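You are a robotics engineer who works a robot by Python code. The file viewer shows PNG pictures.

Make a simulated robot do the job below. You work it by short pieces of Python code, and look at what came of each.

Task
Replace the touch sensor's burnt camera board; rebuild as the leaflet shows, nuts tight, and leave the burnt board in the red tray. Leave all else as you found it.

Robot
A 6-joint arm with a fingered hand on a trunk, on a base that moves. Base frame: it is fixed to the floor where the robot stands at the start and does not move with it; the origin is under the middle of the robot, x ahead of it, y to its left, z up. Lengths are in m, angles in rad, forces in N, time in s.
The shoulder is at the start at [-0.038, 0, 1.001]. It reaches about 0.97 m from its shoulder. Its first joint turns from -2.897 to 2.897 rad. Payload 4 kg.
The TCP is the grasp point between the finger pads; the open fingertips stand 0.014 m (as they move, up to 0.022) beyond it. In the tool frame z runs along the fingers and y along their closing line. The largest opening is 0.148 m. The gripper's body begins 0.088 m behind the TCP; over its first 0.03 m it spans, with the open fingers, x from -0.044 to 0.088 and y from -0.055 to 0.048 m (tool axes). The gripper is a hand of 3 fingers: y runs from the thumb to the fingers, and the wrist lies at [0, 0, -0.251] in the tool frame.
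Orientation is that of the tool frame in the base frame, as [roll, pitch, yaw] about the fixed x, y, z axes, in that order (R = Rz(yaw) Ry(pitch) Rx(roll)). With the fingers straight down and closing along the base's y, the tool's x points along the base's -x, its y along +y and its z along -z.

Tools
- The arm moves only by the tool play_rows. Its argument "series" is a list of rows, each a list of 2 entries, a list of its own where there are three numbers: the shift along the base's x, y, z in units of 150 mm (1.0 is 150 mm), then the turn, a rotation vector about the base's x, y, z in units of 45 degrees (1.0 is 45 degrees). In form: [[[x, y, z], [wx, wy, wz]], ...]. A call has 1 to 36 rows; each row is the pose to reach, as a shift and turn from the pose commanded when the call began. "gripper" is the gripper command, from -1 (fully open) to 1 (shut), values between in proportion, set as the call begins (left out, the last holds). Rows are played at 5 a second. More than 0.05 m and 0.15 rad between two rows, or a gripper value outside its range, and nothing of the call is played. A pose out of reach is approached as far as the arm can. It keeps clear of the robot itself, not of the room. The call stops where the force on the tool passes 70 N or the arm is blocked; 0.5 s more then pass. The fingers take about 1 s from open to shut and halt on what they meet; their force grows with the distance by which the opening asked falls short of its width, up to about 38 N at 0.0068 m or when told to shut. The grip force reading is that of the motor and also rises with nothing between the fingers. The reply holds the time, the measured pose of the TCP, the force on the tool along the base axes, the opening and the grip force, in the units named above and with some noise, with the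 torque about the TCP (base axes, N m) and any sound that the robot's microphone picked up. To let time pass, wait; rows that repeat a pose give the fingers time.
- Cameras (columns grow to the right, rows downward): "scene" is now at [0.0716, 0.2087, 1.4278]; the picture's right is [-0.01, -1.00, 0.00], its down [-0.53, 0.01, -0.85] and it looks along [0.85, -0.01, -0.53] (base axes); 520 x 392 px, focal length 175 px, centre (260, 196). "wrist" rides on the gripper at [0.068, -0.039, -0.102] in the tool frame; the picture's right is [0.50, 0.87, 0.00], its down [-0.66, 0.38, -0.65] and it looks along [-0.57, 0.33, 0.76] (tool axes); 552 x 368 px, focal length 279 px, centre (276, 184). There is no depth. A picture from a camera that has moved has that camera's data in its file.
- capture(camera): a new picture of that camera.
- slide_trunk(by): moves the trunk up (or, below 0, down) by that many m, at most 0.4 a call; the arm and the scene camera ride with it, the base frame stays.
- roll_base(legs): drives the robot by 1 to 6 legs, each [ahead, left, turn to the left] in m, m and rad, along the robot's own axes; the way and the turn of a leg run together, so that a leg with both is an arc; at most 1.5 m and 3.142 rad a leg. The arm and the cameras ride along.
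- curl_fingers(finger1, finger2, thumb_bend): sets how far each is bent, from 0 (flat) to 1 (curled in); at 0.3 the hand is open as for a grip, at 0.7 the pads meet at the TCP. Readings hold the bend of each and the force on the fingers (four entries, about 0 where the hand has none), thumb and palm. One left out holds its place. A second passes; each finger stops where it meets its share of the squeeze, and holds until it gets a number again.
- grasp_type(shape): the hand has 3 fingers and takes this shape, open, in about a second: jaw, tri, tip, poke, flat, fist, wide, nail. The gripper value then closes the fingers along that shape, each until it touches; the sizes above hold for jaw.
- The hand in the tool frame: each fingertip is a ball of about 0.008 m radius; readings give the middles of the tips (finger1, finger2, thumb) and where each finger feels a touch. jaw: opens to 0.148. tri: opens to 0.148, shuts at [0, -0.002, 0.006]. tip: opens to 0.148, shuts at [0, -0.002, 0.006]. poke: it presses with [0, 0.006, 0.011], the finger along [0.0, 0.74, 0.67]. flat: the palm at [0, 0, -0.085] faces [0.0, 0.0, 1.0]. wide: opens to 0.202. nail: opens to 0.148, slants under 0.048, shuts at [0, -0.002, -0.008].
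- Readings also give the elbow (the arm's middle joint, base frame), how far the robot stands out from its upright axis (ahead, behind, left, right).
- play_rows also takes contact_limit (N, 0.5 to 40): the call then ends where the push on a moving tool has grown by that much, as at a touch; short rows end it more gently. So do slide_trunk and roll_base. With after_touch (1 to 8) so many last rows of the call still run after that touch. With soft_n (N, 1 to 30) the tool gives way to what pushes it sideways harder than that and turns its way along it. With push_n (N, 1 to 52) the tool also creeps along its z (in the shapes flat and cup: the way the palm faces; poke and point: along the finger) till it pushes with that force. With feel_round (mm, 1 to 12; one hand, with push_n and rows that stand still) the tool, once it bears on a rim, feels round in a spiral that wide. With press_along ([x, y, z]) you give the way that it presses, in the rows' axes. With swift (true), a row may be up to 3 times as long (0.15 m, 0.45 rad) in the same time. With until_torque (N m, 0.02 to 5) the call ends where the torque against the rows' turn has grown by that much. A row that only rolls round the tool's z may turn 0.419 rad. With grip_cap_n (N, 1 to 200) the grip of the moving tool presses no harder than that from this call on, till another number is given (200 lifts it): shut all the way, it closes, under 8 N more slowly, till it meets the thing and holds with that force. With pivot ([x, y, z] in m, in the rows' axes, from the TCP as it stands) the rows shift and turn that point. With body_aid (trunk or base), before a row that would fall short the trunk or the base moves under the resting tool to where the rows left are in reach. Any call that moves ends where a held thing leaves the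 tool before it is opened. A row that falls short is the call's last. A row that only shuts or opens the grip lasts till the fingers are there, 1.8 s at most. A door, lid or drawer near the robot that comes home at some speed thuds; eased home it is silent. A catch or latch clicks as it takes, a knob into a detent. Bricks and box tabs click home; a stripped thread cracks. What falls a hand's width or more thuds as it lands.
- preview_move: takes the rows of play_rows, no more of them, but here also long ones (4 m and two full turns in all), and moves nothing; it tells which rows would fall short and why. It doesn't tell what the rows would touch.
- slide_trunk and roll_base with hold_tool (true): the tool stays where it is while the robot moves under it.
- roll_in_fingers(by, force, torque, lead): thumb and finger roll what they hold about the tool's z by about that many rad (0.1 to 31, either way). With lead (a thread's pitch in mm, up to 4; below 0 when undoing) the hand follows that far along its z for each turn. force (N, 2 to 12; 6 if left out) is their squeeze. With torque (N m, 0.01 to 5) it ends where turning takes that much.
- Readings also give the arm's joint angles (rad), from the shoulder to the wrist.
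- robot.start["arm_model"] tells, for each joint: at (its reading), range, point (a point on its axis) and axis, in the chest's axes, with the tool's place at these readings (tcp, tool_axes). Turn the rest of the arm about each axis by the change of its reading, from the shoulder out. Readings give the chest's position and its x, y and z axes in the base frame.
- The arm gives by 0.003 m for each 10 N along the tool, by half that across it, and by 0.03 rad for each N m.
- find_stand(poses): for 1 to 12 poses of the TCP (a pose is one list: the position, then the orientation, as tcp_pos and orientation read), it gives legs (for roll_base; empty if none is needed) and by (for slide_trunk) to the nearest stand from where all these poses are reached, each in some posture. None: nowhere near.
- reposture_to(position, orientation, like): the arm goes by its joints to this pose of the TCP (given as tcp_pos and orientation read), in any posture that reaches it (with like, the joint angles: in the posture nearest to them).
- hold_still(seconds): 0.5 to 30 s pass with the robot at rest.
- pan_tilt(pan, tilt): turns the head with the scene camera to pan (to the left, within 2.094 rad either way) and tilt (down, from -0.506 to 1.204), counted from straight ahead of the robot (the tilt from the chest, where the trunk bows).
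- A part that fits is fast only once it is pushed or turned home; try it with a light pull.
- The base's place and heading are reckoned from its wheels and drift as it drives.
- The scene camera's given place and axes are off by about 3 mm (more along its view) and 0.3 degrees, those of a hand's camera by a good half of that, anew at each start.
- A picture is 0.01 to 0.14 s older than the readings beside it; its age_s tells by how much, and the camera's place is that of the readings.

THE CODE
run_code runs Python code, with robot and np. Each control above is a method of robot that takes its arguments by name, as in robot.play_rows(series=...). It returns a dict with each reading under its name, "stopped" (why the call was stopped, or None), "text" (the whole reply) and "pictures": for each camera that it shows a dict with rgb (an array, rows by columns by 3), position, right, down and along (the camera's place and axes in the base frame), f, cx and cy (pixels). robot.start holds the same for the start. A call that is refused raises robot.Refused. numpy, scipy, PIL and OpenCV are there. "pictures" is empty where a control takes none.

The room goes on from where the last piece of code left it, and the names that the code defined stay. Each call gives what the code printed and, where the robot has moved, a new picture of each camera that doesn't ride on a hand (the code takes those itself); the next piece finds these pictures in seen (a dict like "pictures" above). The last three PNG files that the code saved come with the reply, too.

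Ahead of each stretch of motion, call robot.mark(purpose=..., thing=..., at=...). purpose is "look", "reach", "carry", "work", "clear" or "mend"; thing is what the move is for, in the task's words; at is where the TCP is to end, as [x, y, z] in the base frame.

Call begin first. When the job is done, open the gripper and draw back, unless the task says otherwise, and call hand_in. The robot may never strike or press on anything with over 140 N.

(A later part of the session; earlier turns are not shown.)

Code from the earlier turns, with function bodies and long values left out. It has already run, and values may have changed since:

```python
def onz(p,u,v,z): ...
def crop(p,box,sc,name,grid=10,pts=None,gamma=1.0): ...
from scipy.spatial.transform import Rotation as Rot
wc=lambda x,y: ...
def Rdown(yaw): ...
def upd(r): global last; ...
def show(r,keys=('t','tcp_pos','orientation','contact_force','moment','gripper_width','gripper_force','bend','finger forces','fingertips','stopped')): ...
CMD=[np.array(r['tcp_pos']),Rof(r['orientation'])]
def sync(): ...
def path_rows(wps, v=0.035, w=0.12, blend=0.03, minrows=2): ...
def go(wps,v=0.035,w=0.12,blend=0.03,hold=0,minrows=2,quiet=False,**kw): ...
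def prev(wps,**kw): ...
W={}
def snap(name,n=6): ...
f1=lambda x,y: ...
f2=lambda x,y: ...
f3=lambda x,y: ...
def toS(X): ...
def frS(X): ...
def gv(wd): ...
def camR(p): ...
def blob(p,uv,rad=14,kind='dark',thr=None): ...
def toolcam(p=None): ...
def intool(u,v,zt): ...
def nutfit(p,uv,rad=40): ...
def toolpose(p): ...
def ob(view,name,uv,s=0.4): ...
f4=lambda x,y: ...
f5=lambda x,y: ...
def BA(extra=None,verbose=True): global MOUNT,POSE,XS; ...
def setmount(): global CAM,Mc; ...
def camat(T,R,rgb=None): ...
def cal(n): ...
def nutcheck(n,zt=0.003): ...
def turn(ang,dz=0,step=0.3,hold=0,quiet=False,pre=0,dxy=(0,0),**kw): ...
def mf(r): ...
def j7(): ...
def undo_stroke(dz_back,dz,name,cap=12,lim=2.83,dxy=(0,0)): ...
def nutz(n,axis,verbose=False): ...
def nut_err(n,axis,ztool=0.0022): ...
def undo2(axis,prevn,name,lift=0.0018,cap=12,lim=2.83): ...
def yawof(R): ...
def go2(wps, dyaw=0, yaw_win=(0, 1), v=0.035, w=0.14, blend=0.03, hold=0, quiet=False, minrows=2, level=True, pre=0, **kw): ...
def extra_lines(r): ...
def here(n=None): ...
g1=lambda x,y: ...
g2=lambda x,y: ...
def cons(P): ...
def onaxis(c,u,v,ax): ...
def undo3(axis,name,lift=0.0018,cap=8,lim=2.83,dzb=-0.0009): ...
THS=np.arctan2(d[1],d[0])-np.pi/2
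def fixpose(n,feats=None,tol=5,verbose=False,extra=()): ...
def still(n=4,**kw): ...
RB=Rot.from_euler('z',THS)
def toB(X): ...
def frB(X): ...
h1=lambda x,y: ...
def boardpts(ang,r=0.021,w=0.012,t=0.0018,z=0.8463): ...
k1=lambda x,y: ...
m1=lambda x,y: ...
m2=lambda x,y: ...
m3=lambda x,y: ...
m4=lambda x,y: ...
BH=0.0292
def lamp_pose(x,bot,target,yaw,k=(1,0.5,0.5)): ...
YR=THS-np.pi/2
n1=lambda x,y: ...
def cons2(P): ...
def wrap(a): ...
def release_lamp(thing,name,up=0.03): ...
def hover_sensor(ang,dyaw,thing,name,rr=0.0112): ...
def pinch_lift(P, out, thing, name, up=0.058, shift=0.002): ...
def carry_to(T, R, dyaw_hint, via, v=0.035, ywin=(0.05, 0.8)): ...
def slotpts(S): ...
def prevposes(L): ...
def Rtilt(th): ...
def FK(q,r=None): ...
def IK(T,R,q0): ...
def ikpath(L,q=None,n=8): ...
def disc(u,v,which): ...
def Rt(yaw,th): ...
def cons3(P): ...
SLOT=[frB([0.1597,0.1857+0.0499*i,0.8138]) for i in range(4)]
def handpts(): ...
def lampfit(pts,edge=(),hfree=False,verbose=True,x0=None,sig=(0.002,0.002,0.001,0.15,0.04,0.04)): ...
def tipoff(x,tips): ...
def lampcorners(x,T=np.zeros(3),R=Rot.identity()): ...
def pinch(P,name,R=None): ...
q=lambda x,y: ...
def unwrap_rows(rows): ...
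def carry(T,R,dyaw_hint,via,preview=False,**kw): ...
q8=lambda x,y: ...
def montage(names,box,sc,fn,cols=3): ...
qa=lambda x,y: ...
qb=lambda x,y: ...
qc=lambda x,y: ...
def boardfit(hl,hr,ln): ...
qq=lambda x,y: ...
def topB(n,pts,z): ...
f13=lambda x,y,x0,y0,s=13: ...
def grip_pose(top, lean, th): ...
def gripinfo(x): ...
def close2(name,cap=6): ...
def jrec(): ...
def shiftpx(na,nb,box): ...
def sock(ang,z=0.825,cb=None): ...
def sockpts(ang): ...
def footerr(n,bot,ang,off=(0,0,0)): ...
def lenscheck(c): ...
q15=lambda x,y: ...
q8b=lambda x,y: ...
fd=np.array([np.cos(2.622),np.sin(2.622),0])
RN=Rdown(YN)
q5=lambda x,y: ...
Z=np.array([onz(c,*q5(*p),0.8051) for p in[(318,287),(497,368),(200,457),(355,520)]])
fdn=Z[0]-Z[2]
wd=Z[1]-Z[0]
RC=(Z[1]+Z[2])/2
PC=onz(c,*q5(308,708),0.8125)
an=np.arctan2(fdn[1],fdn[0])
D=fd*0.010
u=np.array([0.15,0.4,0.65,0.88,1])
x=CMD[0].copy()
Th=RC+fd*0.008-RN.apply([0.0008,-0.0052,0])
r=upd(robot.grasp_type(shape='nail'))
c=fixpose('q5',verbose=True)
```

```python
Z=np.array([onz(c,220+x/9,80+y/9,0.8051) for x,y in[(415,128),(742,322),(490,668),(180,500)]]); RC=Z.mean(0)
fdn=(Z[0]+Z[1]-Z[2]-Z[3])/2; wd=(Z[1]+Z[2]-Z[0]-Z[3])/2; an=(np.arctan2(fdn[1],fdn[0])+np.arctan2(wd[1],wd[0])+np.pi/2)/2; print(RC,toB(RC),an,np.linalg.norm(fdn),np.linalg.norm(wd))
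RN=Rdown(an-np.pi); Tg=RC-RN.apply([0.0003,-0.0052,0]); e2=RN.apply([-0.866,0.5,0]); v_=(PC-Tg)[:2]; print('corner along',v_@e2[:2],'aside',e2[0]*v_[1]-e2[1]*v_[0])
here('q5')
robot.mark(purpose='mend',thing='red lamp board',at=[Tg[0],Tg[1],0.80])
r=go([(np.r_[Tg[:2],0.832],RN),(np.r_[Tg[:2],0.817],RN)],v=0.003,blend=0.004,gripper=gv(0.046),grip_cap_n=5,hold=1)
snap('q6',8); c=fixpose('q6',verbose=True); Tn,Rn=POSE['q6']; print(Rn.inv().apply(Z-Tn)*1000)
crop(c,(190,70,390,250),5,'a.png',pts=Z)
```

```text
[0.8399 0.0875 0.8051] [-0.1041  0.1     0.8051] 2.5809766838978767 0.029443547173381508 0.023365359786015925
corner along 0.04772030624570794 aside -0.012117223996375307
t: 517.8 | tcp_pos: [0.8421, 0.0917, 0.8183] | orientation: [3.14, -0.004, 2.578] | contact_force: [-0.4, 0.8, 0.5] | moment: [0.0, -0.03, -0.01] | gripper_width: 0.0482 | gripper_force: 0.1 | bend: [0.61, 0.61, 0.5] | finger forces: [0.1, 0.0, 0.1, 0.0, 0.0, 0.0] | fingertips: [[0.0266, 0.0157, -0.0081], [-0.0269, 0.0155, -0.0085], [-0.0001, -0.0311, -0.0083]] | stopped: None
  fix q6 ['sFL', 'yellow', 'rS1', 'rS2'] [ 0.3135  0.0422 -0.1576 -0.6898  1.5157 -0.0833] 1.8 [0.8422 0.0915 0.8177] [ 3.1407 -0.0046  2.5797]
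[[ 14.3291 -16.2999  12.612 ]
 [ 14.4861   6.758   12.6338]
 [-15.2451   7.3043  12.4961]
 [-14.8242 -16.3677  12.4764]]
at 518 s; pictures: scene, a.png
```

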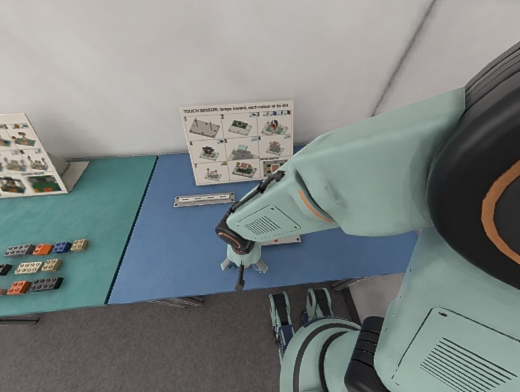

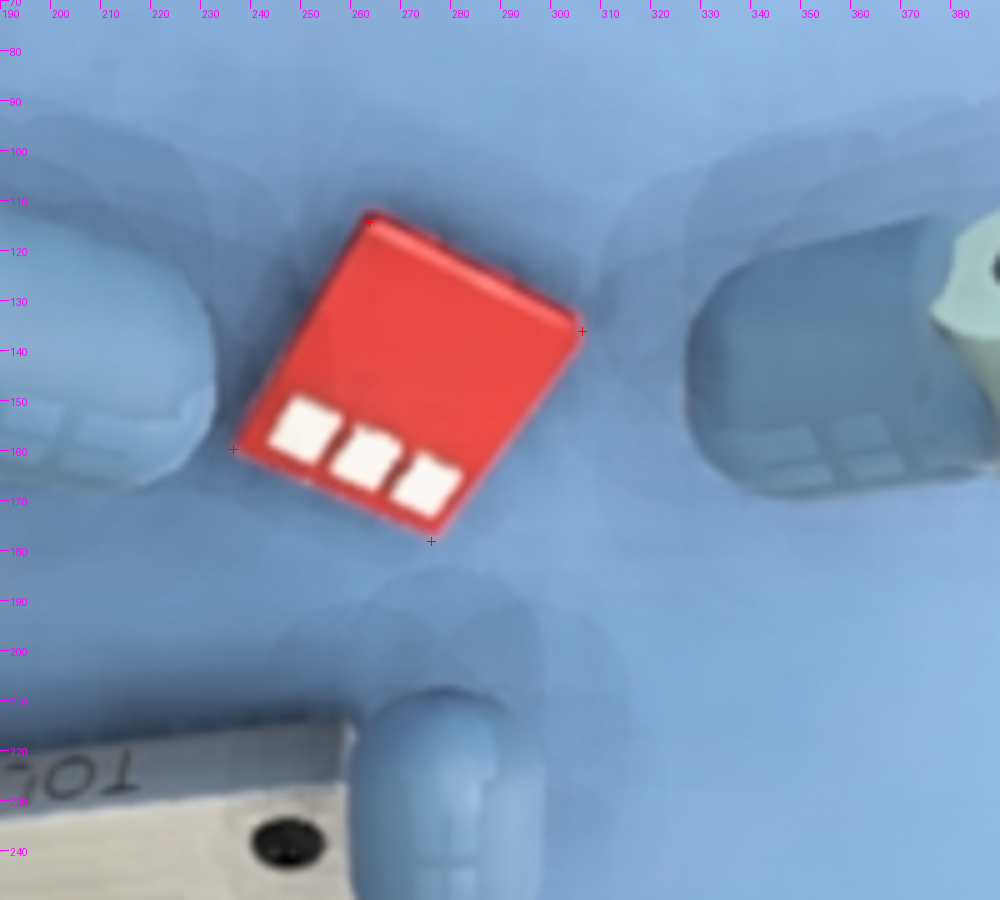

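```python
here('q6')
r=go([(np.r_[CMD[0][:2]+RN.apply([-0.0003,0.0002,0])[:2],0.8025],None)],v=0.004,contact_limit=3)
r=still(4,push_n=3); sync()
snap('q7',6); c=fixpose('q7',verbose=True)
r=still(6,gripper=1,grip_cap_n=5,push_n=3); sync()
snap('q8',8); c=fixpose('q8',verbose=True)
montage(['q7','q8','h2'],(190,70,390,250),2.4,'a.png')
```

```text
t: 519.1 | tcp_pos: [0.8422, 0.0926, 0.8018] | orientation: [3.14, -0.004, 2.578] | contact_force: [-0.4, -0.1, 0.3] | moment: [-0.01, 0.01, -0.01] | gripper_width: 0.0483 | gripper_force: 0.1 | bend: [0.61, 0.61, 0.5] | finger forces: [0.1, 0.0, 0.1, 0.1, 0.1, 0.0] | fingertips: [[0.0266, 0.0157, -0.0081], [-0.0269, 0.0155, -0.0085], [-0.0001, -0.0311, -0.0083]] | stopped: None
t: 520.4 | tcp_pos: [0.8425, 0.0923, 0.799] | orientation: [3.14, -0.004, 2.578] | contact_force: [-0.3, -0.2, 0.4] | moment: [-0.01, 0.01, 0.0] | gripper_width: 0.0417 | gripper_force: 0.0 | bend: [0.65, 0.65, 0.51] | finger forces: [0.1, 0.0, 0.0, 0.1, 0.3, 0.0] | fingertips: [[0.0238, 0.013, -0.0094], [-0.0226, 0.0132, -0.01], [-0.0003, -0.0297, -0.0097]] | stopped: None
  F [-0.31 -0.15  1.05] []
  fix q7 ['sFL', 'yellow'] [-0.294   0.0987 -0.3946  0.0617  0.131   0.4014] 0.9 [0.8427 0.092  0.7989] [ 3.1398 -0.0037  2.5801]
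t: 522.2 | tcp_pos: [0.8427, 0.0923, 0.7993] | orientation: [3.14, -0.004, 2.578] | contact_force: [1.1, 0.0, 2.2] | moment: [0.0, 0.02, -0.02] | gripper_width: 0.0289 | gripper_force: 4.7 | bend: [0.69, 0.68, 0.55] | finger forces: [4.0, 4.1, 0.0, 0.1, 3.5, 0.2] | fingertips: [[0.0187, 0.0098, -0.0094], [-0.0176, 0.0112, -0.009], [0.0002, -0.0222, -0.0089]] | stopped: None
  F [0.45 0.03 2.72] ['touch: [[0.0145, 0.0061, -0.0038], [-0.0153, 0.006, -0.0042], [0.0004, -0.0177, -0.0048]]']
  fix q8 ['sFL', 'yellow'] [-0.3106  0.1563 -0.3979  0.0573  0.069   0.3987] 0.8 [0.8428 0.0921 0.7992] [ 3.1394 -0.0035  2.58  ]
at 522 s; pictures: scene, a.png
```

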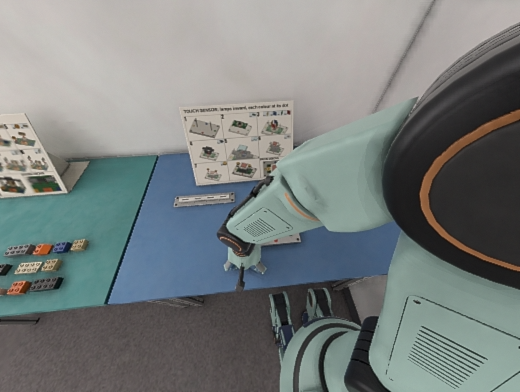

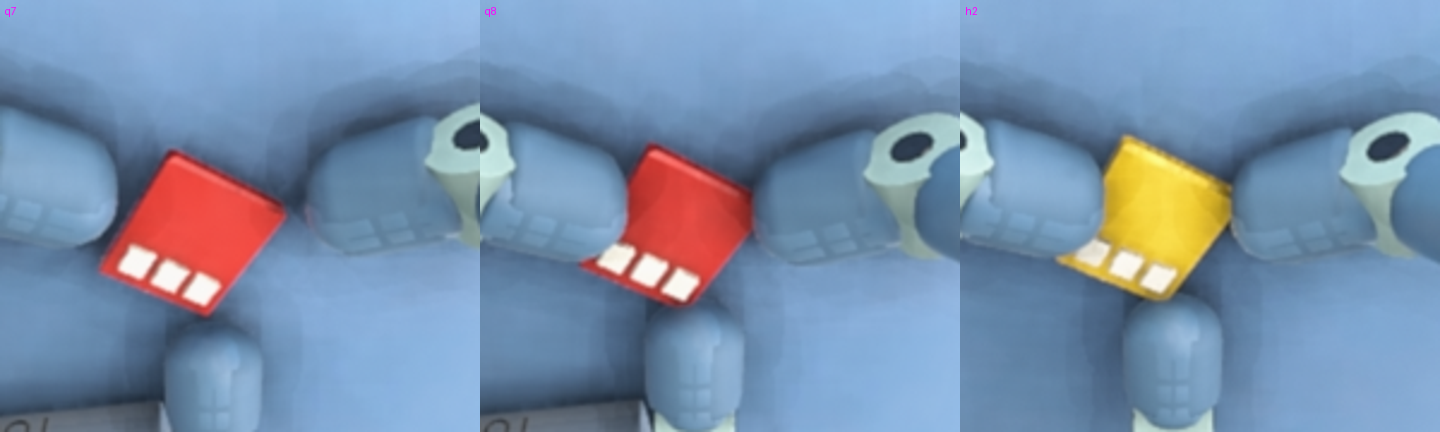

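```python
here('q8'); x=CMD[0].copy()
r=go([(x+[0,0,0.022],None)],v=0.008)
snap('q9',6); fixpose('q9'); d,mx=shiftpx('q8','q9',(245,150,290,195)); print(d,mx)
ff=r['finger forces']
if min(ff[0],ff[1],ff[4])>1.5:
    here('q9'); x=CMD[0].copy()
    T=frB([0.1597+0.0056,0.2615,0.820])
    r=carry(T,Rdown(YR),-0.9,[[x[0]+0.005,x[1]+0.012,0.838],[T[0]-0.01,T[1]-0.005,0.838]],v=0.028,ywin=(0.1,0.85))
    snap('q10',8); c=fixpose('q10',verbose=True); print(toB(POSE['q10'][0]))
    montage(['q9','q10','h3'],(190,70,390,250),2.4,'a.png')
```

```text
t: 523.5 | tcp_pos: [0.8442, 0.0931, 0.8203] | orientation: [3.14, -0.004, 2.578] | contact_force: [-0.3, 0.3, 0.0] | moment: [-0.01, 0.0, 0.01] | gripper_width: 0.0282 | gripper_force: 4.7 | bend: [0.69, 0.69, 0.55] | finger forces: [3.3, 3.4, 0.1, 0.0, 4.0, 0.1] | fingertips: [[0.0187, 0.0098, -0.0094], [-0.0177, 0.0101, -0.0088], [0.0002, -0.0222, -0.0089]] | stopped: None
[-1.625 -2.5  ] 0.9731066226959229
t: 526.7 | tcp_pos: [1.0874, 0.2769, 0.8189] | orientation: [3.141, 0.003, 1.686] | contact_force: [0.4, 0.9, 0.8] | moment: [0.0, -0.03, 0.01] | gripper_width: 0.027 | gripper_force: 4.7 | bend: [0.69, 0.69, 0.54] | finger forces: [2.7, 3.4, 0.0, 0.0, 4.2, 0.0] | fingertips: [[0.0169, 0.0091, -0.0084], [-0.017, 0.0094, -0.0088], [0.0004, -0.0243, -0.0083]] | stopped: None
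  j7 0.724 ['touch: [[0.014, 0.0046, -0.0007], [-0.0149, 0.0047, -0.0022], [-0.0021, -0.0186, -0.0011]]']
  fix q10 ['rS1', 'rS2'] [ 0.6501  0.4531 -0.2954  0.335  -0.0888  0.5716] 0.5 [1.0877 0.2768 0.819 ] [3.1392 0.0025 1.687 ]
[0.1637 0.2597 0.819 ]
at 527 s; pictures: scene, a.png
```

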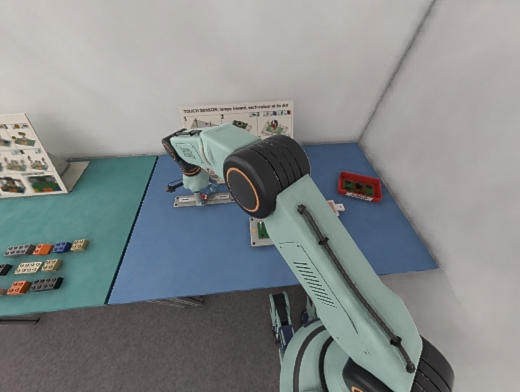

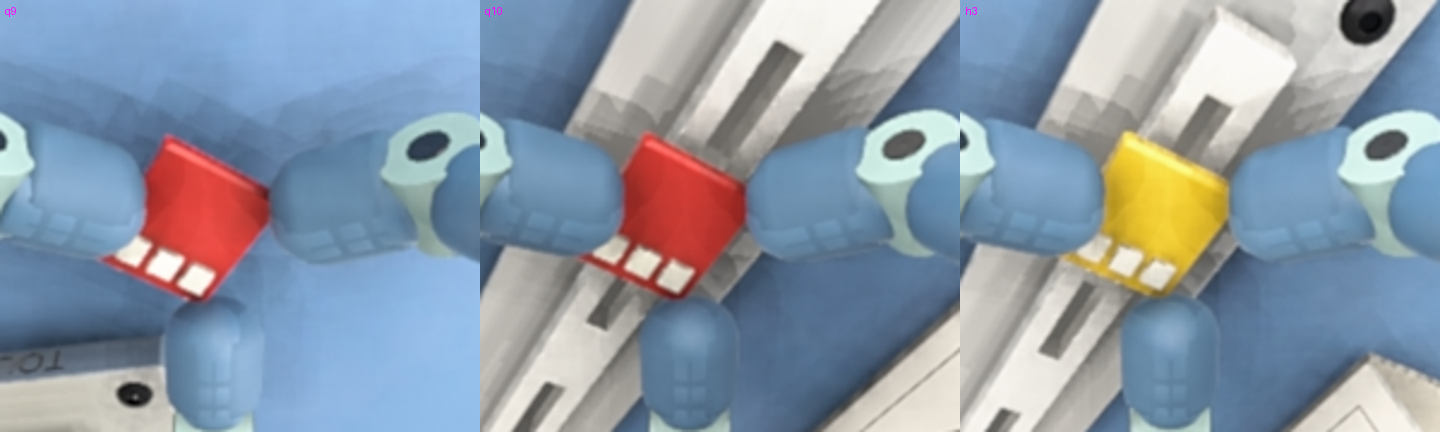

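```python
here('q10'); x=CMD[0].copy(); P=x+RB.apply([0.0029,0.001,0])
r=go([(P+[0,0,-0.002],None),(np.r_[P[:2],0.8112],None)],v=0.003,blend=0.002,contact_limit=1.5)
r=still(4,gripper=gv(0.046)); here()
r=go([(CMD[0]+[0,0,0.03],None)],v=0.01,hold=1)
snap('q11',10); c=fixpose('q11',verbose=True)
crop(c,(220,80,330,190),9,'a.png',pts=slotpts(SLOT[1])+slotpts(SLOT[2]))
```

```text
t: 528.3 | tcp_pos: [1.0911, 0.2802, 0.8153] | orientation: [3.139, 0.002, 1.687] | contact_force: [0.1, -0.1, 0.7] | moment: [-0.03, 0.01, 0.01] | gripper_width: 0.0271 | gripper_force: 5.3 | bend: [0.69, 0.69, 0.54] | finger forces: [3.0, 3.2, 0.1, 0.0, 4.4, 0.1] | fingertips: [[0.0182, 0.0094, -0.0082], [-0.0186, 0.0089, -0.0092], [0.0004, -0.0243, -0.0083]] | stopped: stopped in row 5: the force on the tool changed by as much as was asked; the commanded pose now lies on the row's line, as far along as the tool got
t: 529.8 | tcp_pos: [1.0912, 0.2802, 0.8152] | orientation: [3.139, 0.003, 1.687] | contact_force: [0.0, -0.3, -0.3] | moment: [0.01, 0.02, 0.03] | gripper_width: 0.0476 | gripper_force: 0.2 | bend: [0.62, 0.62, 0.5] | finger forces: [0.1, 0.1, 0.1, 0.0, 0.0, 0.0] | fingertips: [[0.0269, 0.0153, -0.0079], [-0.0271, 0.0151, -0.0072], [-0.0005, -0.0316, -0.0076]] | stopped: None
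  F [ 0.05  0.03 -0.03] []
t: 531.1 | tcp_pos: [1.092, 0.2791, 0.8455] | orientation: [3.139, 0.002, 1.687] | contact_force: [0.4, -0.7, -0.6] | moment: [0.01, 0.01, 0.0] | gripper_width: 0.0476 | gripper_force: 0.2 | bend: [0.62, 0.62, 0.5] | finger forces: [0.1, 0.0, 0.0, 0.0, 0.0, 0.0] | fingertips: [[0.0269, 0.0153, -0.0079], [-0.0271, 0.0151, -0.0072], [-0.0005, -0.0316, -0.0076]] | stopped: None
  fix q11 ['rS1', 'rS2'] [-0.4291  0.1422 -0.2673  0.3127  0.1344 -0.3948] 0.3 [1.0911 0.2787 0.8451] [3.1377 0.002  1.6882]
at 531 s; pictures: scene, a.png
```

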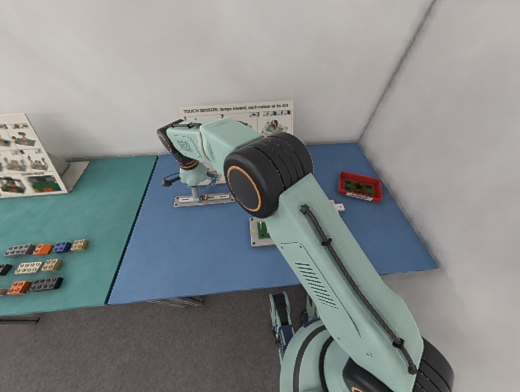

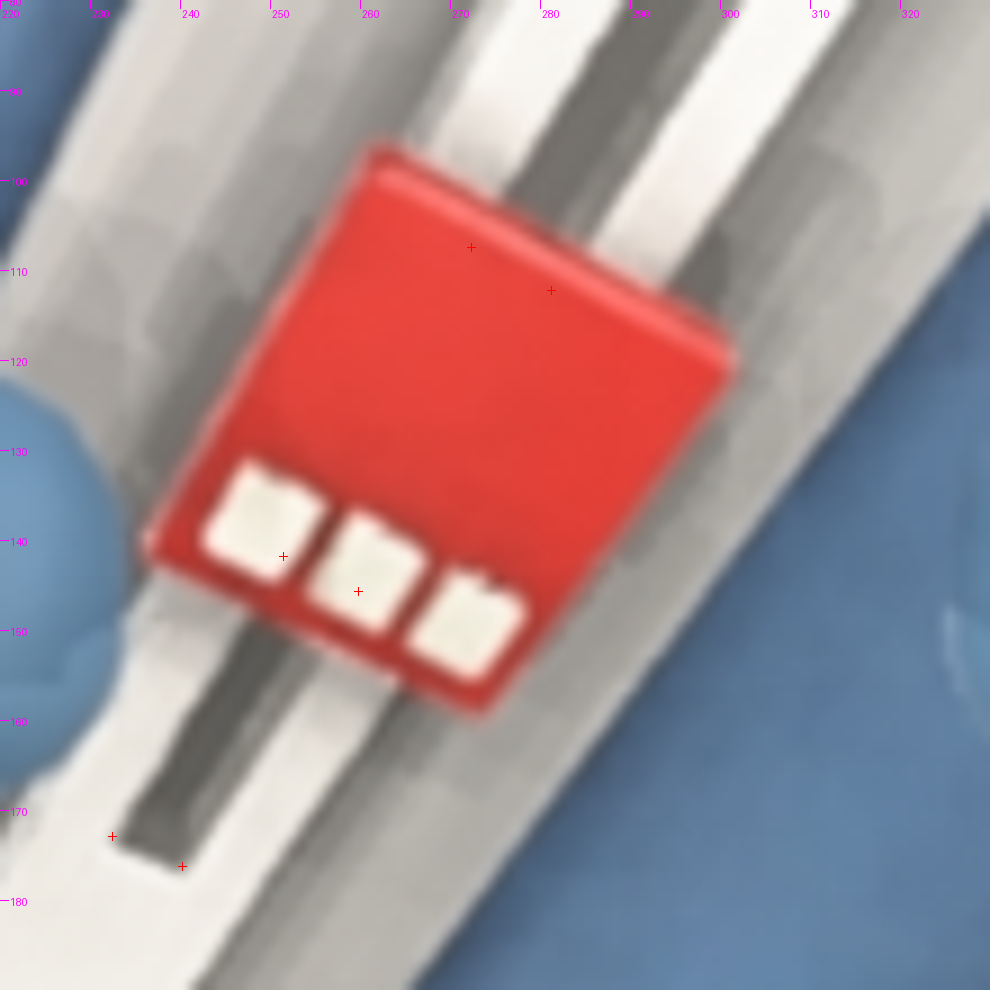

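```python
def flat(cc,pts):
    Z=np.array([onz(cc,220+x/9,80+y/9,0.8174) for x,y in pts]); C_=Z.mean(0); fdn=(Z[0]+Z[1]-Z[2]-Z[3])/2; wd=(Z[1]+Z[2]-Z[0]-Z[3])/2
    an=(np.arctan2(fdn[1],fdn[0])+np.arctan2(wd[1],wd[0])+np.pi/2)/2; print(toB(C_)*1000,an-THS-np.pi/2,np.linalg.norm(fdn),np.linalg.norm(wd)); return C_,an
Cy,ay=flat(cal('h4'),[(375,165),(742,380),(485,742),(137,570)]); Cr,ar=flat(c,[(375,160),(738,362),(483,718),(142,548)])
def gpt(C_,an,s=0.007): return C_-np.array([np.cos(an),np.sin(an),0])*(BH/2-s)-[0,0,0.0018]
for n in('h6','h7'):
    Tn,Rn=POSE.get(n,toolpose(W[n])); print(n,n in POSE,Rn.inv().apply(gpt(Cy,ay)-Tn)*1000)
R57=Rt(ar-np.pi/2-np.pi,0.99); Gr=gpt(Cr,ar); P57=Gr-R57.apply([0,0.0117,0.0064]); print(toB(P57))
hp=P57+R57.apply(handpts()); print(hp[:,2].min(),[toB(h).round(3) for h in hp[[-1]]])
```

```text
[158.9066 322.5577 817.4   ] -0.02181757703814502 0.02950139650850848 0.02435369367326854
[160.8526 261.1631 817.4   ] -0.016390997132434082 0.029090036376143453 0.024103730870249696
h6 True [-0.6313 12.1739  8.526 ]
h7 False [-0.4963 12.0267  9.2283]
[0.1607 0.2546 0.8289]
0.8138966161934513 [array([0.228, 0.189, 0.918])]
at 531 s; pictures: none, as the robot has not moved
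```

```python
q10_=lambda x,y:(250+x/10,100+y/10)
xh,bh=lampfit({(1,-1,0):q10_(365,146),(-1,-1,0):q10_(141,486),(-1,-1,1):q10_(375,888)},edge=[(((-1,1,1),(1,1,1)),q10_(600,690)),(((1,-1,0),(1,-1,1)),q10_(500,335))],x0=[0,0.015,0.002,0.58,0,0,BH],sig=(0.0007,0.003,0.003,0.02,0.02,0.04))
print(tipoff(xh,W['h7']['tips'][:2]),tipoff(xh,[[0.0179,0.0102,0.007]]))
crop(cal('h6'),(250,100,340,200),10,'a.png')
crop(cal('h8'),(250,100,340,200),10,'b.png')
```

```text
top [ 0.5614 13.6882  3.6945] rot deg [31.798   0.7896  1.1354] h 0.0292 bottom [ 1.0998 -1.6901 28.5054] res 1.3
[array([18.1, -0.4,  4.7]), array([-18.9,  -0.4,   5.5])] [array([17.2, -1.5,  5. ])]
at 531 s; pictures: a.png, b.png
```

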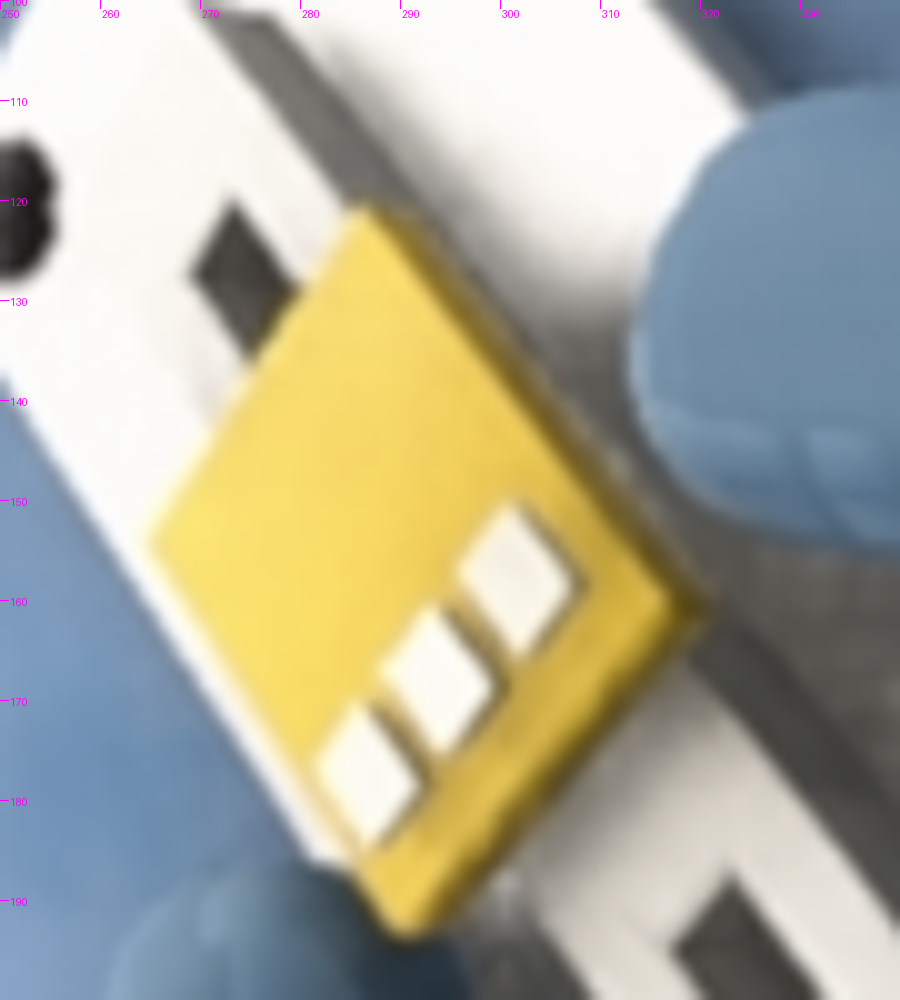

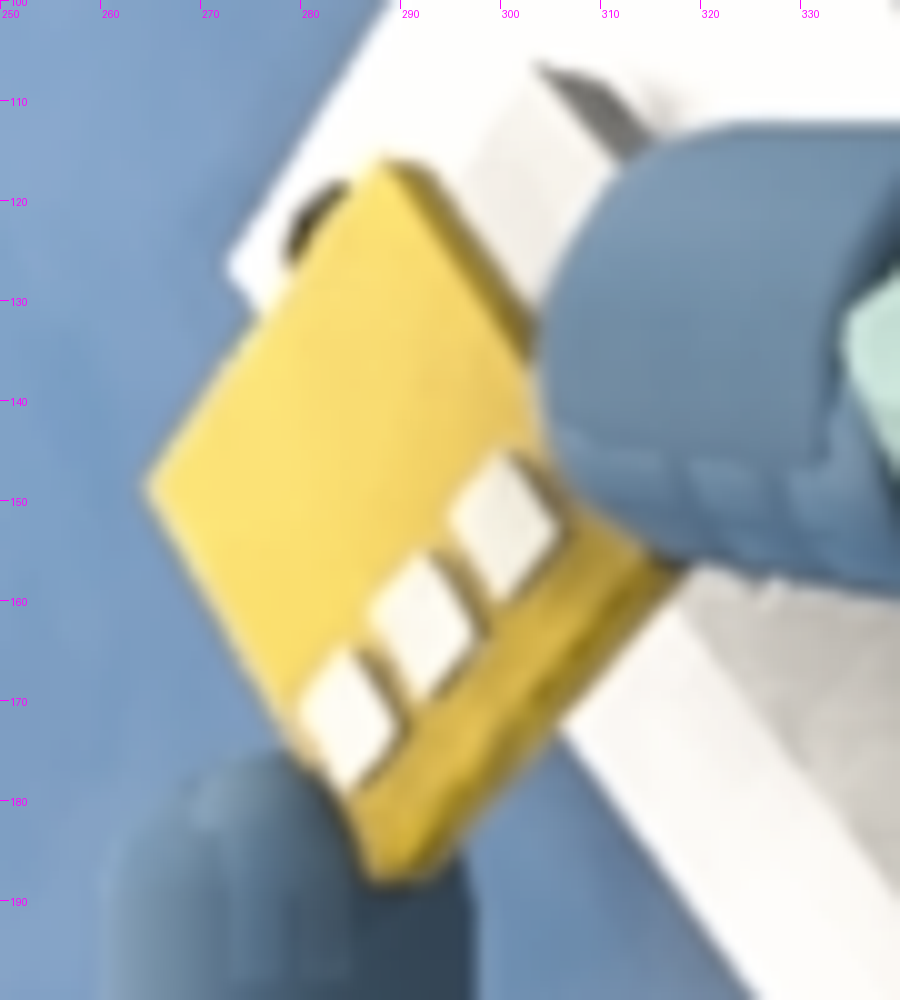

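```python
P57=Gr-R57.apply([0,0.0120,0.0074])
robot.mark(purpose='mend',thing='red lamp board',at=list(P57))
r=upd(robot.curl_fingers(finger1=0.607,finger2=0.607,thumb_bend=0.56)); show(r)
here('q11')
wp=[(frB([0.163,0.258,0.856]),Rt(YR-0.8,0.5)),(P57+[0,0,0.018],R57)]
rows,_,_=path_rows(wp,0.01,0.13,0.01,2); print(len(rows),robot.preview_move(series=rows)['text'])
r=go(wp,v=0.01,w=0.13,blend=0.01,hold=1)
snap('r1',10); c=fixpose('r1',verbose=True); print(toB(POSE['r1'][0]),extra_lines(r))
ZR=np.array([onz(cal('q11'),220+x/9,80+y/9,0.8174) for x,y in[(375,160),(738,362),(483,718),(142,548)]])
crop(c,(250,90,370,210),9,'a.png',pts=ZR)
```

```text
t: 532.4 | tcp_pos: [1.092, 0.2791, 0.8452] | orientation: [3.139, 0.003, 1.687] | contact_force: [0.9, -0.1, 1.0] | moment: [0.0, -0.03, -0.01] | gripper_width: 0.0251 | gripper_force: 0.1 | bend: [0.64, 0.64, 0.56] | finger forces: [0.1, 0.0, 0.0, 0.0, 0.0, 0.0] | fingertips: [[0.0216, 0.0119, -0.0054], [-0.0222, 0.0133, -0.005], [0.0005, -0.0208, -0.009]] | stopped: None
16 every row is in reach
fingertips at the last pose, as now bent (base frame): [[1.108, 0.263, 0.84], [1.065, 0.258, 0.839], [1.085, 0.276, 0.87]]
t: 536.3 | tcp_pos: [1.0844, 0.2707, 0.8475] | orientation: [-2.144, 0.005, 0.092] | contact_force: [-0.4, 0.2, 0.2] | moment: [0.01, -0.03, -0.02] | gripper_width: 0.033 | gripper_force: 0.0 | bend: [0.61, 0.61, 0.56] | finger forces: [0.0, 0.0, 0.0, 0.0, 0.0, 0.0] | fingertips: [[0.0223, 0.0124, 0.006], [-0.0212, 0.0127, 0.0053], [0.0002, -0.0308, 0.0045]] | stopped: None
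  fix r1 ['rS3', 'rS4'] [ 0.5641  0.5991  0.2384  0.449  -0.2567 -0.5677] 0.6 [1.0845 0.272  0.848 ] [-2.1454  0.0037  0.0937]
[0.16   0.2553 0.848 ] []
at 536 s; pictures: scene, a.png
```

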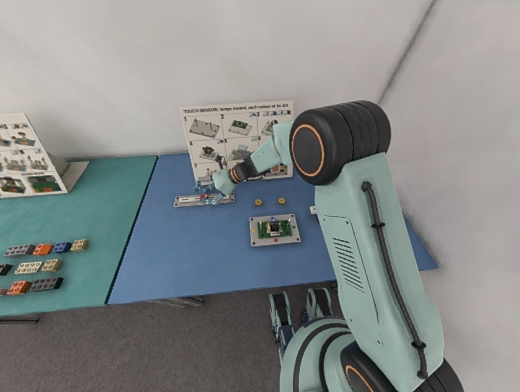

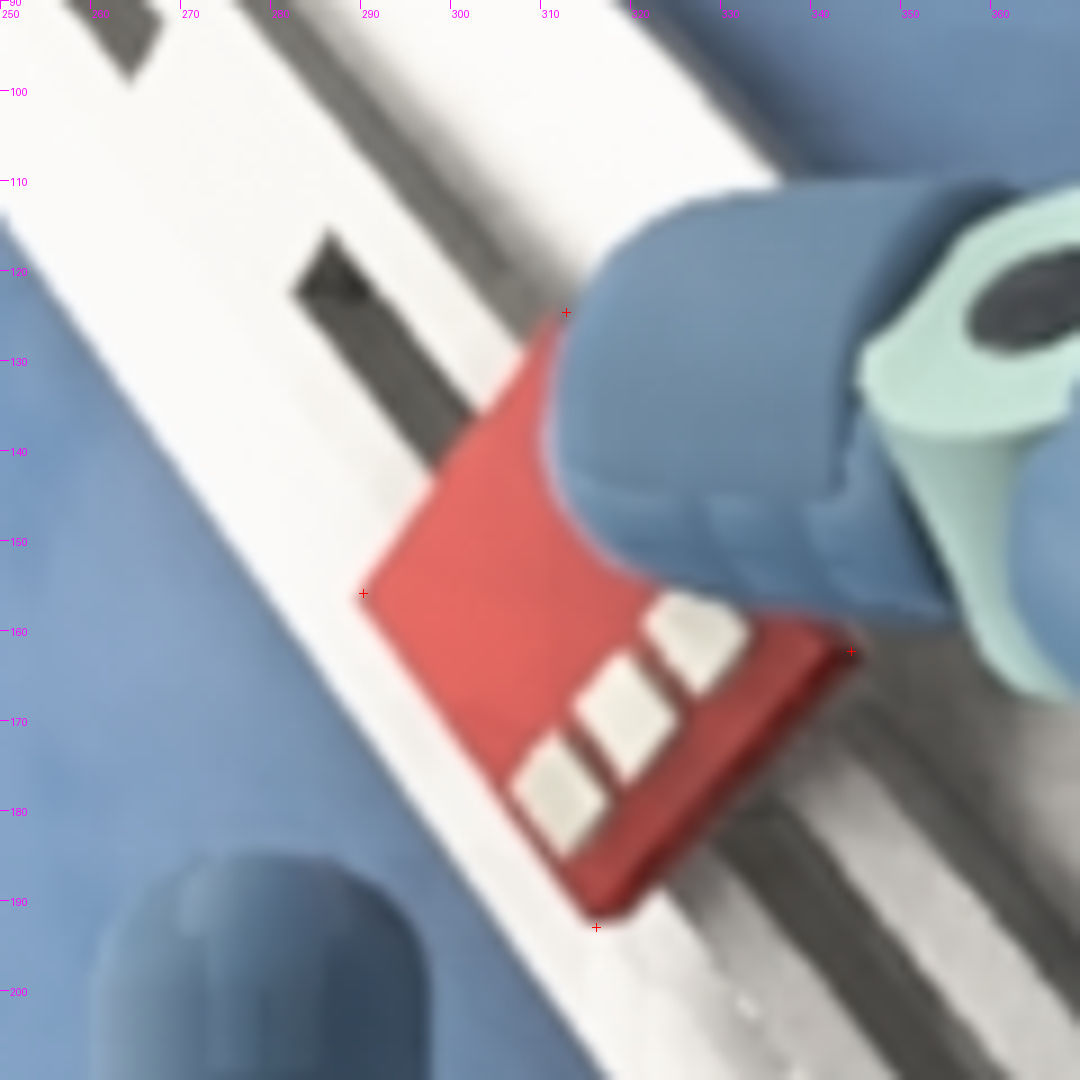

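```python
here('r1'); Gr2=Gr+RB.apply([-0.0003,0.0003,0]); P=Gr2-CMD[1].apply([0,0.0120,0.0074]); print(RB.inv().apply(P-CMD[0])*1000)
r=go([(P+[0,0,0.011],None),(P,None)],v=0.004,blend=0.004,contact_limit=2.5,hold=1)
snap('r2',10); c=fixpose('r2',verbose=True); Tn,Rn=POSE['r2']; gt=Rn.inv().apply(Gr2-Tn); print('G in tool',gt*1000)
crop(c,(250,100,340,200),10,'a.png',pts=ZR)
```

```text
[  0.4596  -1.1113 -18.2957]
t: 537.8 | tcp_pos: [1.0865, 0.2705, 0.8299] | orientation: [-2.144, 0.005, 0.093] | contact_force: [0.4, -0.2, 0.2] | moment: [0.01, -0.01, -0.03] | gripper_width: 0.0375 | gripper_force: 0.1 | bend: [0.6, 0.6, 0.56] | finger forces: [0.0, 0.0, 0.1, 0.1, 0.0, 0.0] | fingertips: [[0.0228, 0.0128, 0.0059], [-0.0227, 0.0127, 0.0059], [-0.0012, -0.035, 0.0061]] | stopped: None
  fix r2 ['rS3', 'rS4'] [-0.1743  0.0822 -0.1255 -0.0968 -0.1282  0.1174] 1.1 [1.0856 0.2705 0.8296] [-2.1447  0.0049  0.0948]
G in tool [-0.4579 11.7047  7.7735]
at 538 s; pictures: scene, a.png
```

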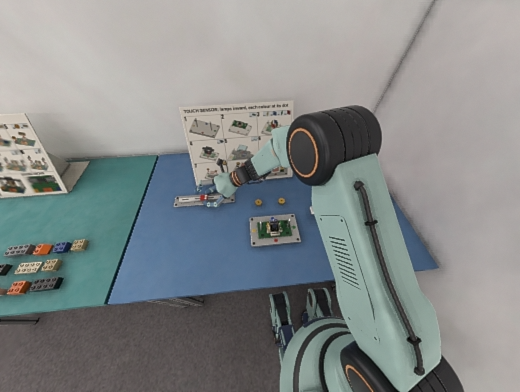

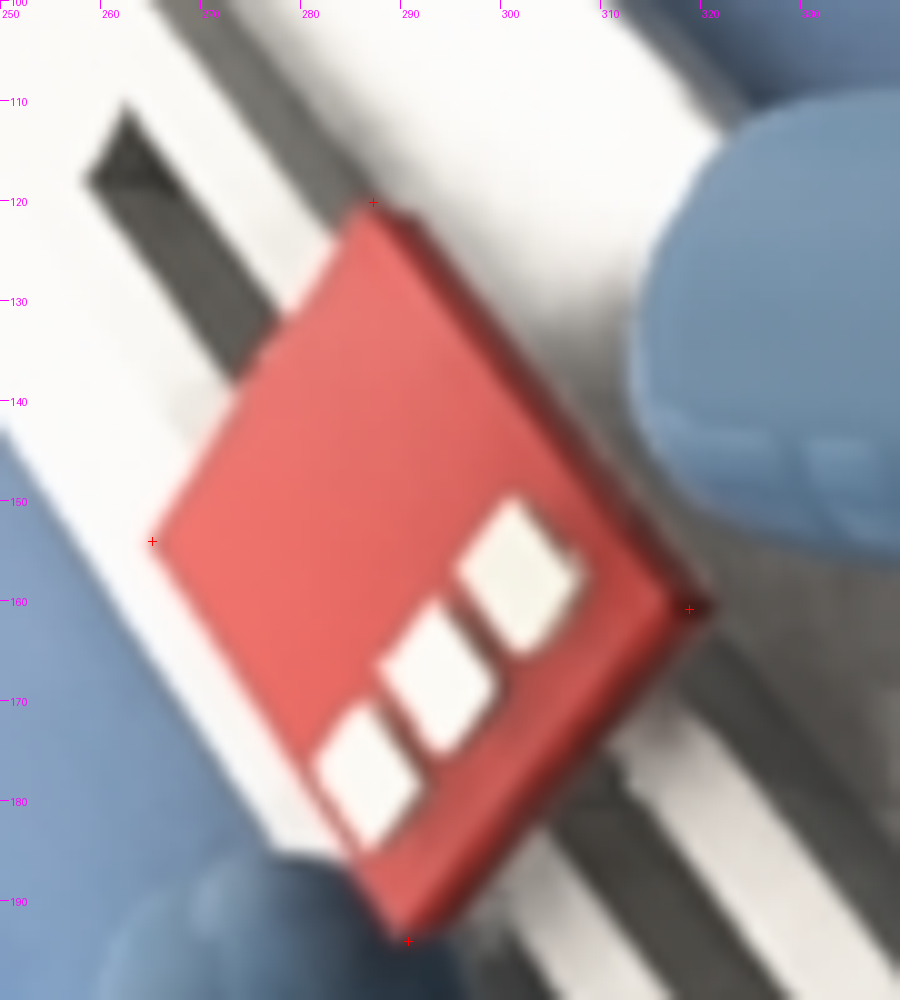

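```python
c=close2('r3')
xr,br=xh,bh
crop(c,(250,100,340,200),10,'a.png')
print(shiftpx('h7','r3',(280,143,305,180)))
```

```text
touch [2.4, 2.4] held [2.8, 2.7, 0.1, 0.0, 0.1, 0.1] [[0.0177, 0.0107, 0.0074], [-0.0185, 0.0089, 0.0071]] [-0.01  0.2  -0.38] ['touch: [[0.0123, 0.0105, 0.0068], [-0.0116, 0.0103, 0.0071], -]']
  fix r3 ['rS3', 'rS4'] [ 0.1054  0.1289 -0.2791 -0.2464 -0.1481 -0.2151] 1.3 [1.0853 0.271  0.8285] [-2.1452  0.0039  0.0943]
(array([-1.  ,  2.75]), 0.8837839961051941)
at 540 s; pictures: scene, a.png
```

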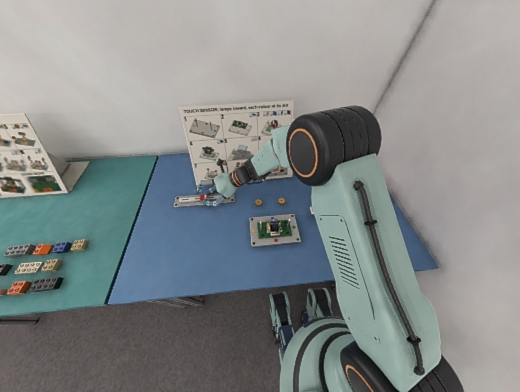

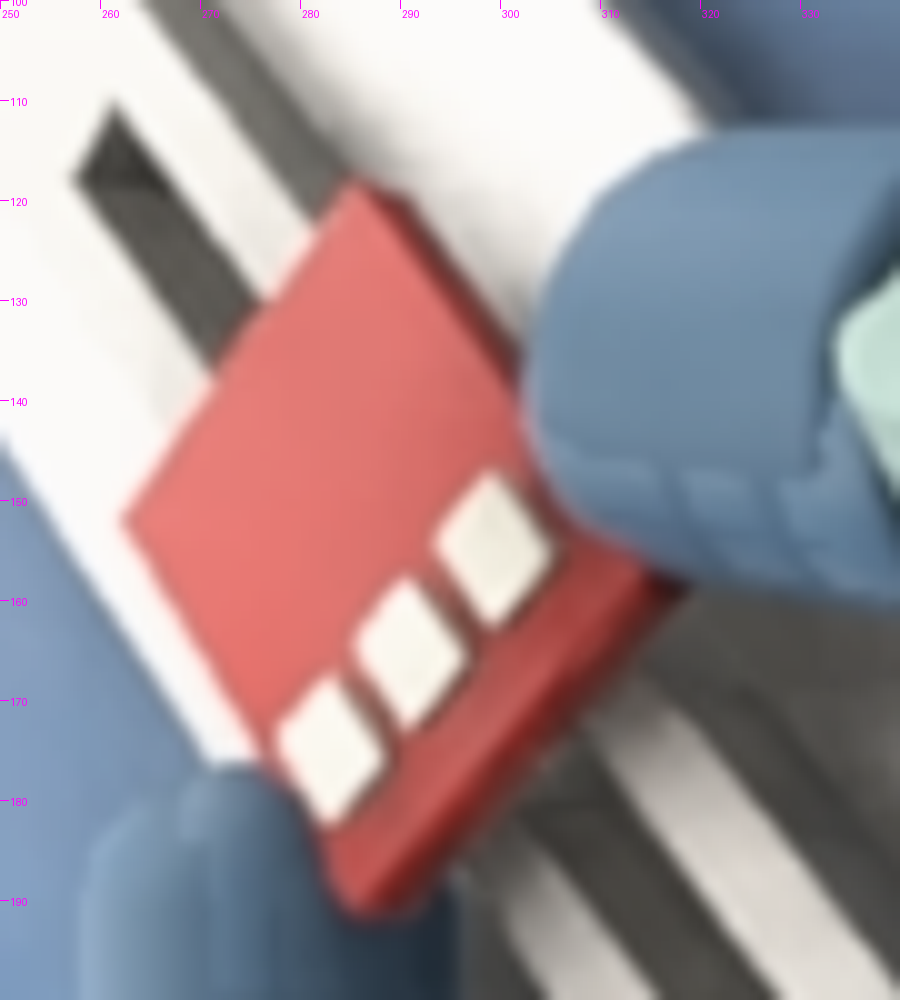

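```python
xr,br=lampfit({(1,-1,0):q10_(353,176),(-1,-1,0):q10_(120,519),(-1,-1,1):q10_(352,922)},edge=[(((-1,1,1),(1,1,1)),q10_(600,690)),(((1,-1,0),(1,-1,1)),q10_(500,385))],x0=[-0.0003,0.013,0.002,0.57,0,0,BH],sig=(0.0005,0.003,0.003,0.02,0.02,0.04))
o_=tipoff(xr,[[0.0179,0.0102,0.007],[-0.018,0.0098,0.007]]); print(o_)
if max(abs(o_[0][1]),abs(o_[1][1]))<1.5:
    here('r3')
    r=go([(CMD[0]+[0,0,0.018],None)],v=0.003)
    snap('r4',10); c=fixpose('r4',verbose=True); print(shiftpx('r3','r4',(278,146,303,182)))
    crop(c,(250,100,340,200),10,'a.png')
```

```text
top [-0.1823 12.7443  1.6292] rot deg [30.5291 -0.3313  2.0366] h 0.0292 bottom [-0.0733 -2.0727 26.7549] res 1.9
[array([18.1, -0.1,  6. ]), array([-17.8,   0.8,   6.1])]
t: 541.5 | tcp_pos: [1.086, 0.2706, 0.8473] | orientation: [-2.144, 0.005, 0.093] | contact_force: [0.2, -0.5, -0.1] | moment: [0.0, 0.02, 0.0] | gripper_width: 0.0332 | gripper_force: 2.2 | bend: [0.62, 0.63, 0.56] | finger forces: [2.7, 2.7, 0.0, 0.0, 0.0, 0.0] | fingertips: [[0.0177, 0.0107, 0.0074], [-0.0185, 0.0089, 0.0071], [-0.0012, -0.035, 0.0061]] | stopped: None
  fix r4 ['rS2', 'rS3', 'rS4'] [-0.4605  0.5871 -0.7465 -0.5536 -0.0131 -1.1523] 0.8 [1.0842 0.2718 0.8473] [-2.1454  0.004   0.0939]
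(array([-0.125, -0.25 ]), 0.956012487411499)
at 542 s; pictures: scene, a.png
```

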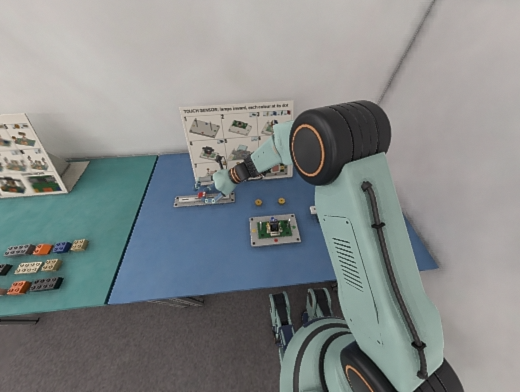

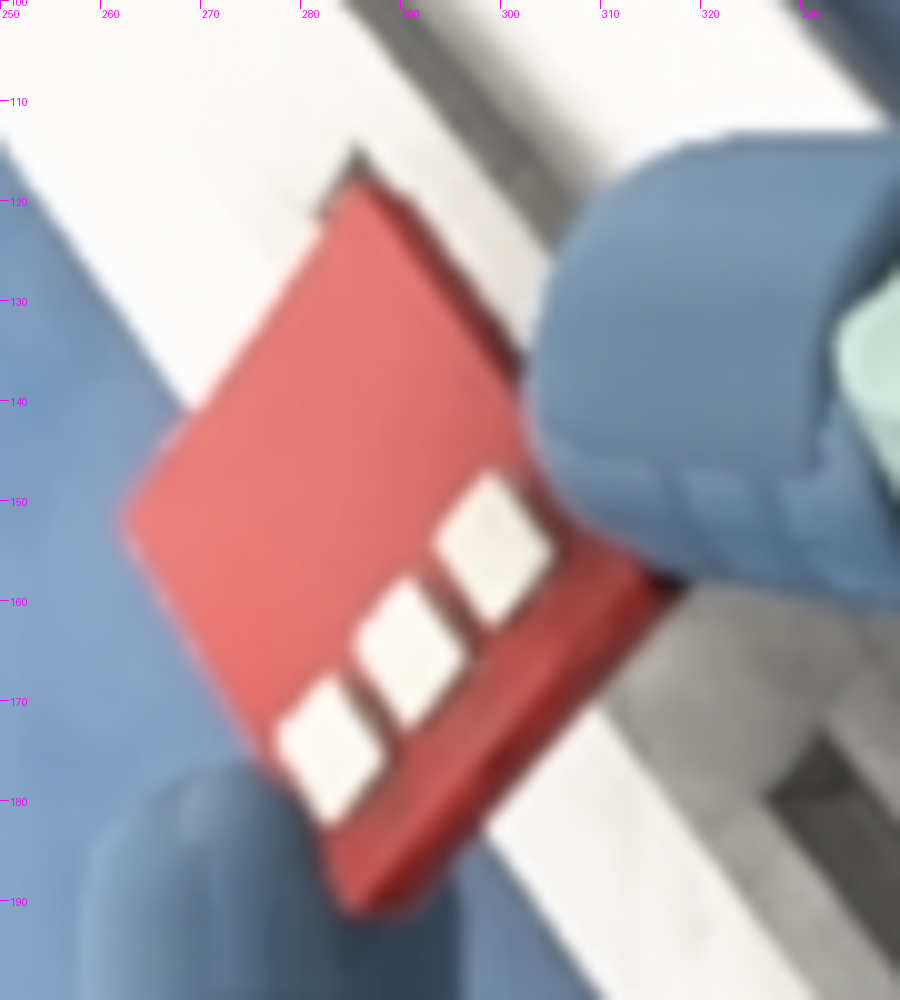

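```python
here('r4')
Rb=Rot.from_rotvec(xr[3:6]); R=Rt(YR,np.radians(8.5))*Rb.inv(); T=SLOT[1]+[0,0,0.005]-R.apply(br); print(toB(T),R.as_euler('xyz'))
robot.mark(purpose='mend',thing='red lamp board',at=list(T-[0,0,0.0125]))
wp=[(frB([0.155,0.245,0.866]),Rt(YR-0.75,0.3)),(T+[0,0,0.012],R),(T,R)]
rows,_,_=path_rows(wp,0.01,0.12,0.01,2); print(len(rows),robot.preview_move(series=rows)['text'])
r=go(wp,v=0.01,w=0.12,blend=0.01,hold=1)
snap('r5',10); c=fixpose('r5',verbose=True); Tn,Rn=POSE['r5']; print('foot-slot',RB.inv().apply(Tn+Rn.apply(br)-SLOT[1])*1000,shiftpx('r4','r5',(278,146,303,182)))
crop(c,(240,90,340,200),10,'a.png',pts=slotpts(SLOT[1])+lampcorners(xr,Tn,Rn))
```

```text
[0.1516 0.2353 0.8444] [ 2.757  -0.0015  1.7213]
20 every row is in reach
fingertips at the last pose, as now bent (base frame): [[1.09, 0.27, 0.842], [1.094, 0.234, 0.841], [1.051, 0.246, 0.826]]
t: 545.8 | tcp_pos: [1.0809, 0.2495, 0.8432] | orientation: [2.755, 0.0, 1.722] | contact_force: [0.6, -0.5, -1.0] | moment: [0.0, 0.0, -0.02] | gripper_width: 0.0332 | gripper_force: 3.0 | bend: [0.62, 0.63, 0.56] | finger forces: [2.7, 2.8, 0.0, 0.0, 0.0, 0.0] | fingertips: [[0.0177, 0.0107, 0.0074], [-0.0178, 0.0094, 0.0062], [-0.0012, -0.035, 0.0061]] | stopped: None
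  fix r5 ['rS1', 'rS2'] [ 0.0497 -0.0123 -0.0584  0.0194  0.1653  0.1025] 0.6 [1.0805 0.2498 0.8435] [2.7556 0.0011 1.7229]
foot-slot [ 1.8876 -1.6857  4.1316] (array([0.125, 0.   ]), 0.892429530620575)
at 546 s; pictures: scene, a.png
```

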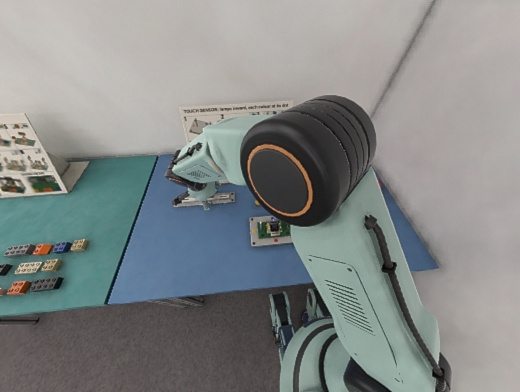

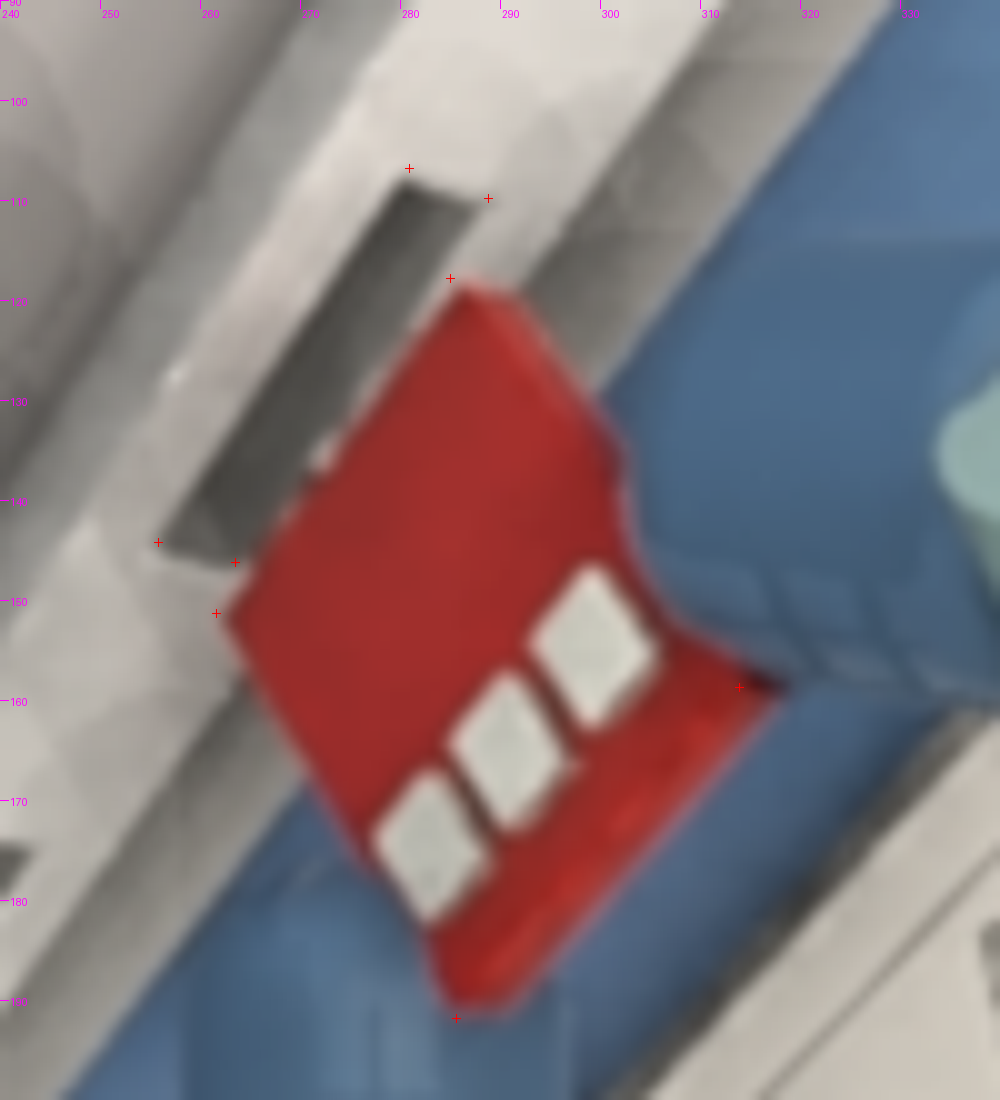

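```python
Tn,Rn=POSE['r3']; print('foot height when lying',(Tn+Rn.apply(br))[2])
here('r5')
r=go([(CMD[0]+RB.apply([-0.0021,0.0013,-0.0026]),None)],v=0.002,hold=1,quiet=True)
snap('r6',10); c=fixpose('r6',verbose=True); Tn,Rn=POSE['r6']; print('foot-slot',RB.inv().apply(Tn+Rn.apply(br)-SLOT[1])*1000)
crop(c,(240,90,340,200),10,'a.png',pts=slotpts(SLOT[1])+lampcorners(xr,Tn,Rn))
```

```text
foot height when lying 0.8157031209783521
  fix r6 ['rS1', 'rS2'] [ 0.0516 -0.0909 -0.0712 -0.0025  0.2334  0.0696] 0.8 [1.0779 0.251  0.8418] [2.7556 0.001  1.7209]
foot-slot [-0.5071 -0.2156  2.4668]
at 547 s; pictures: scene, a.png
```

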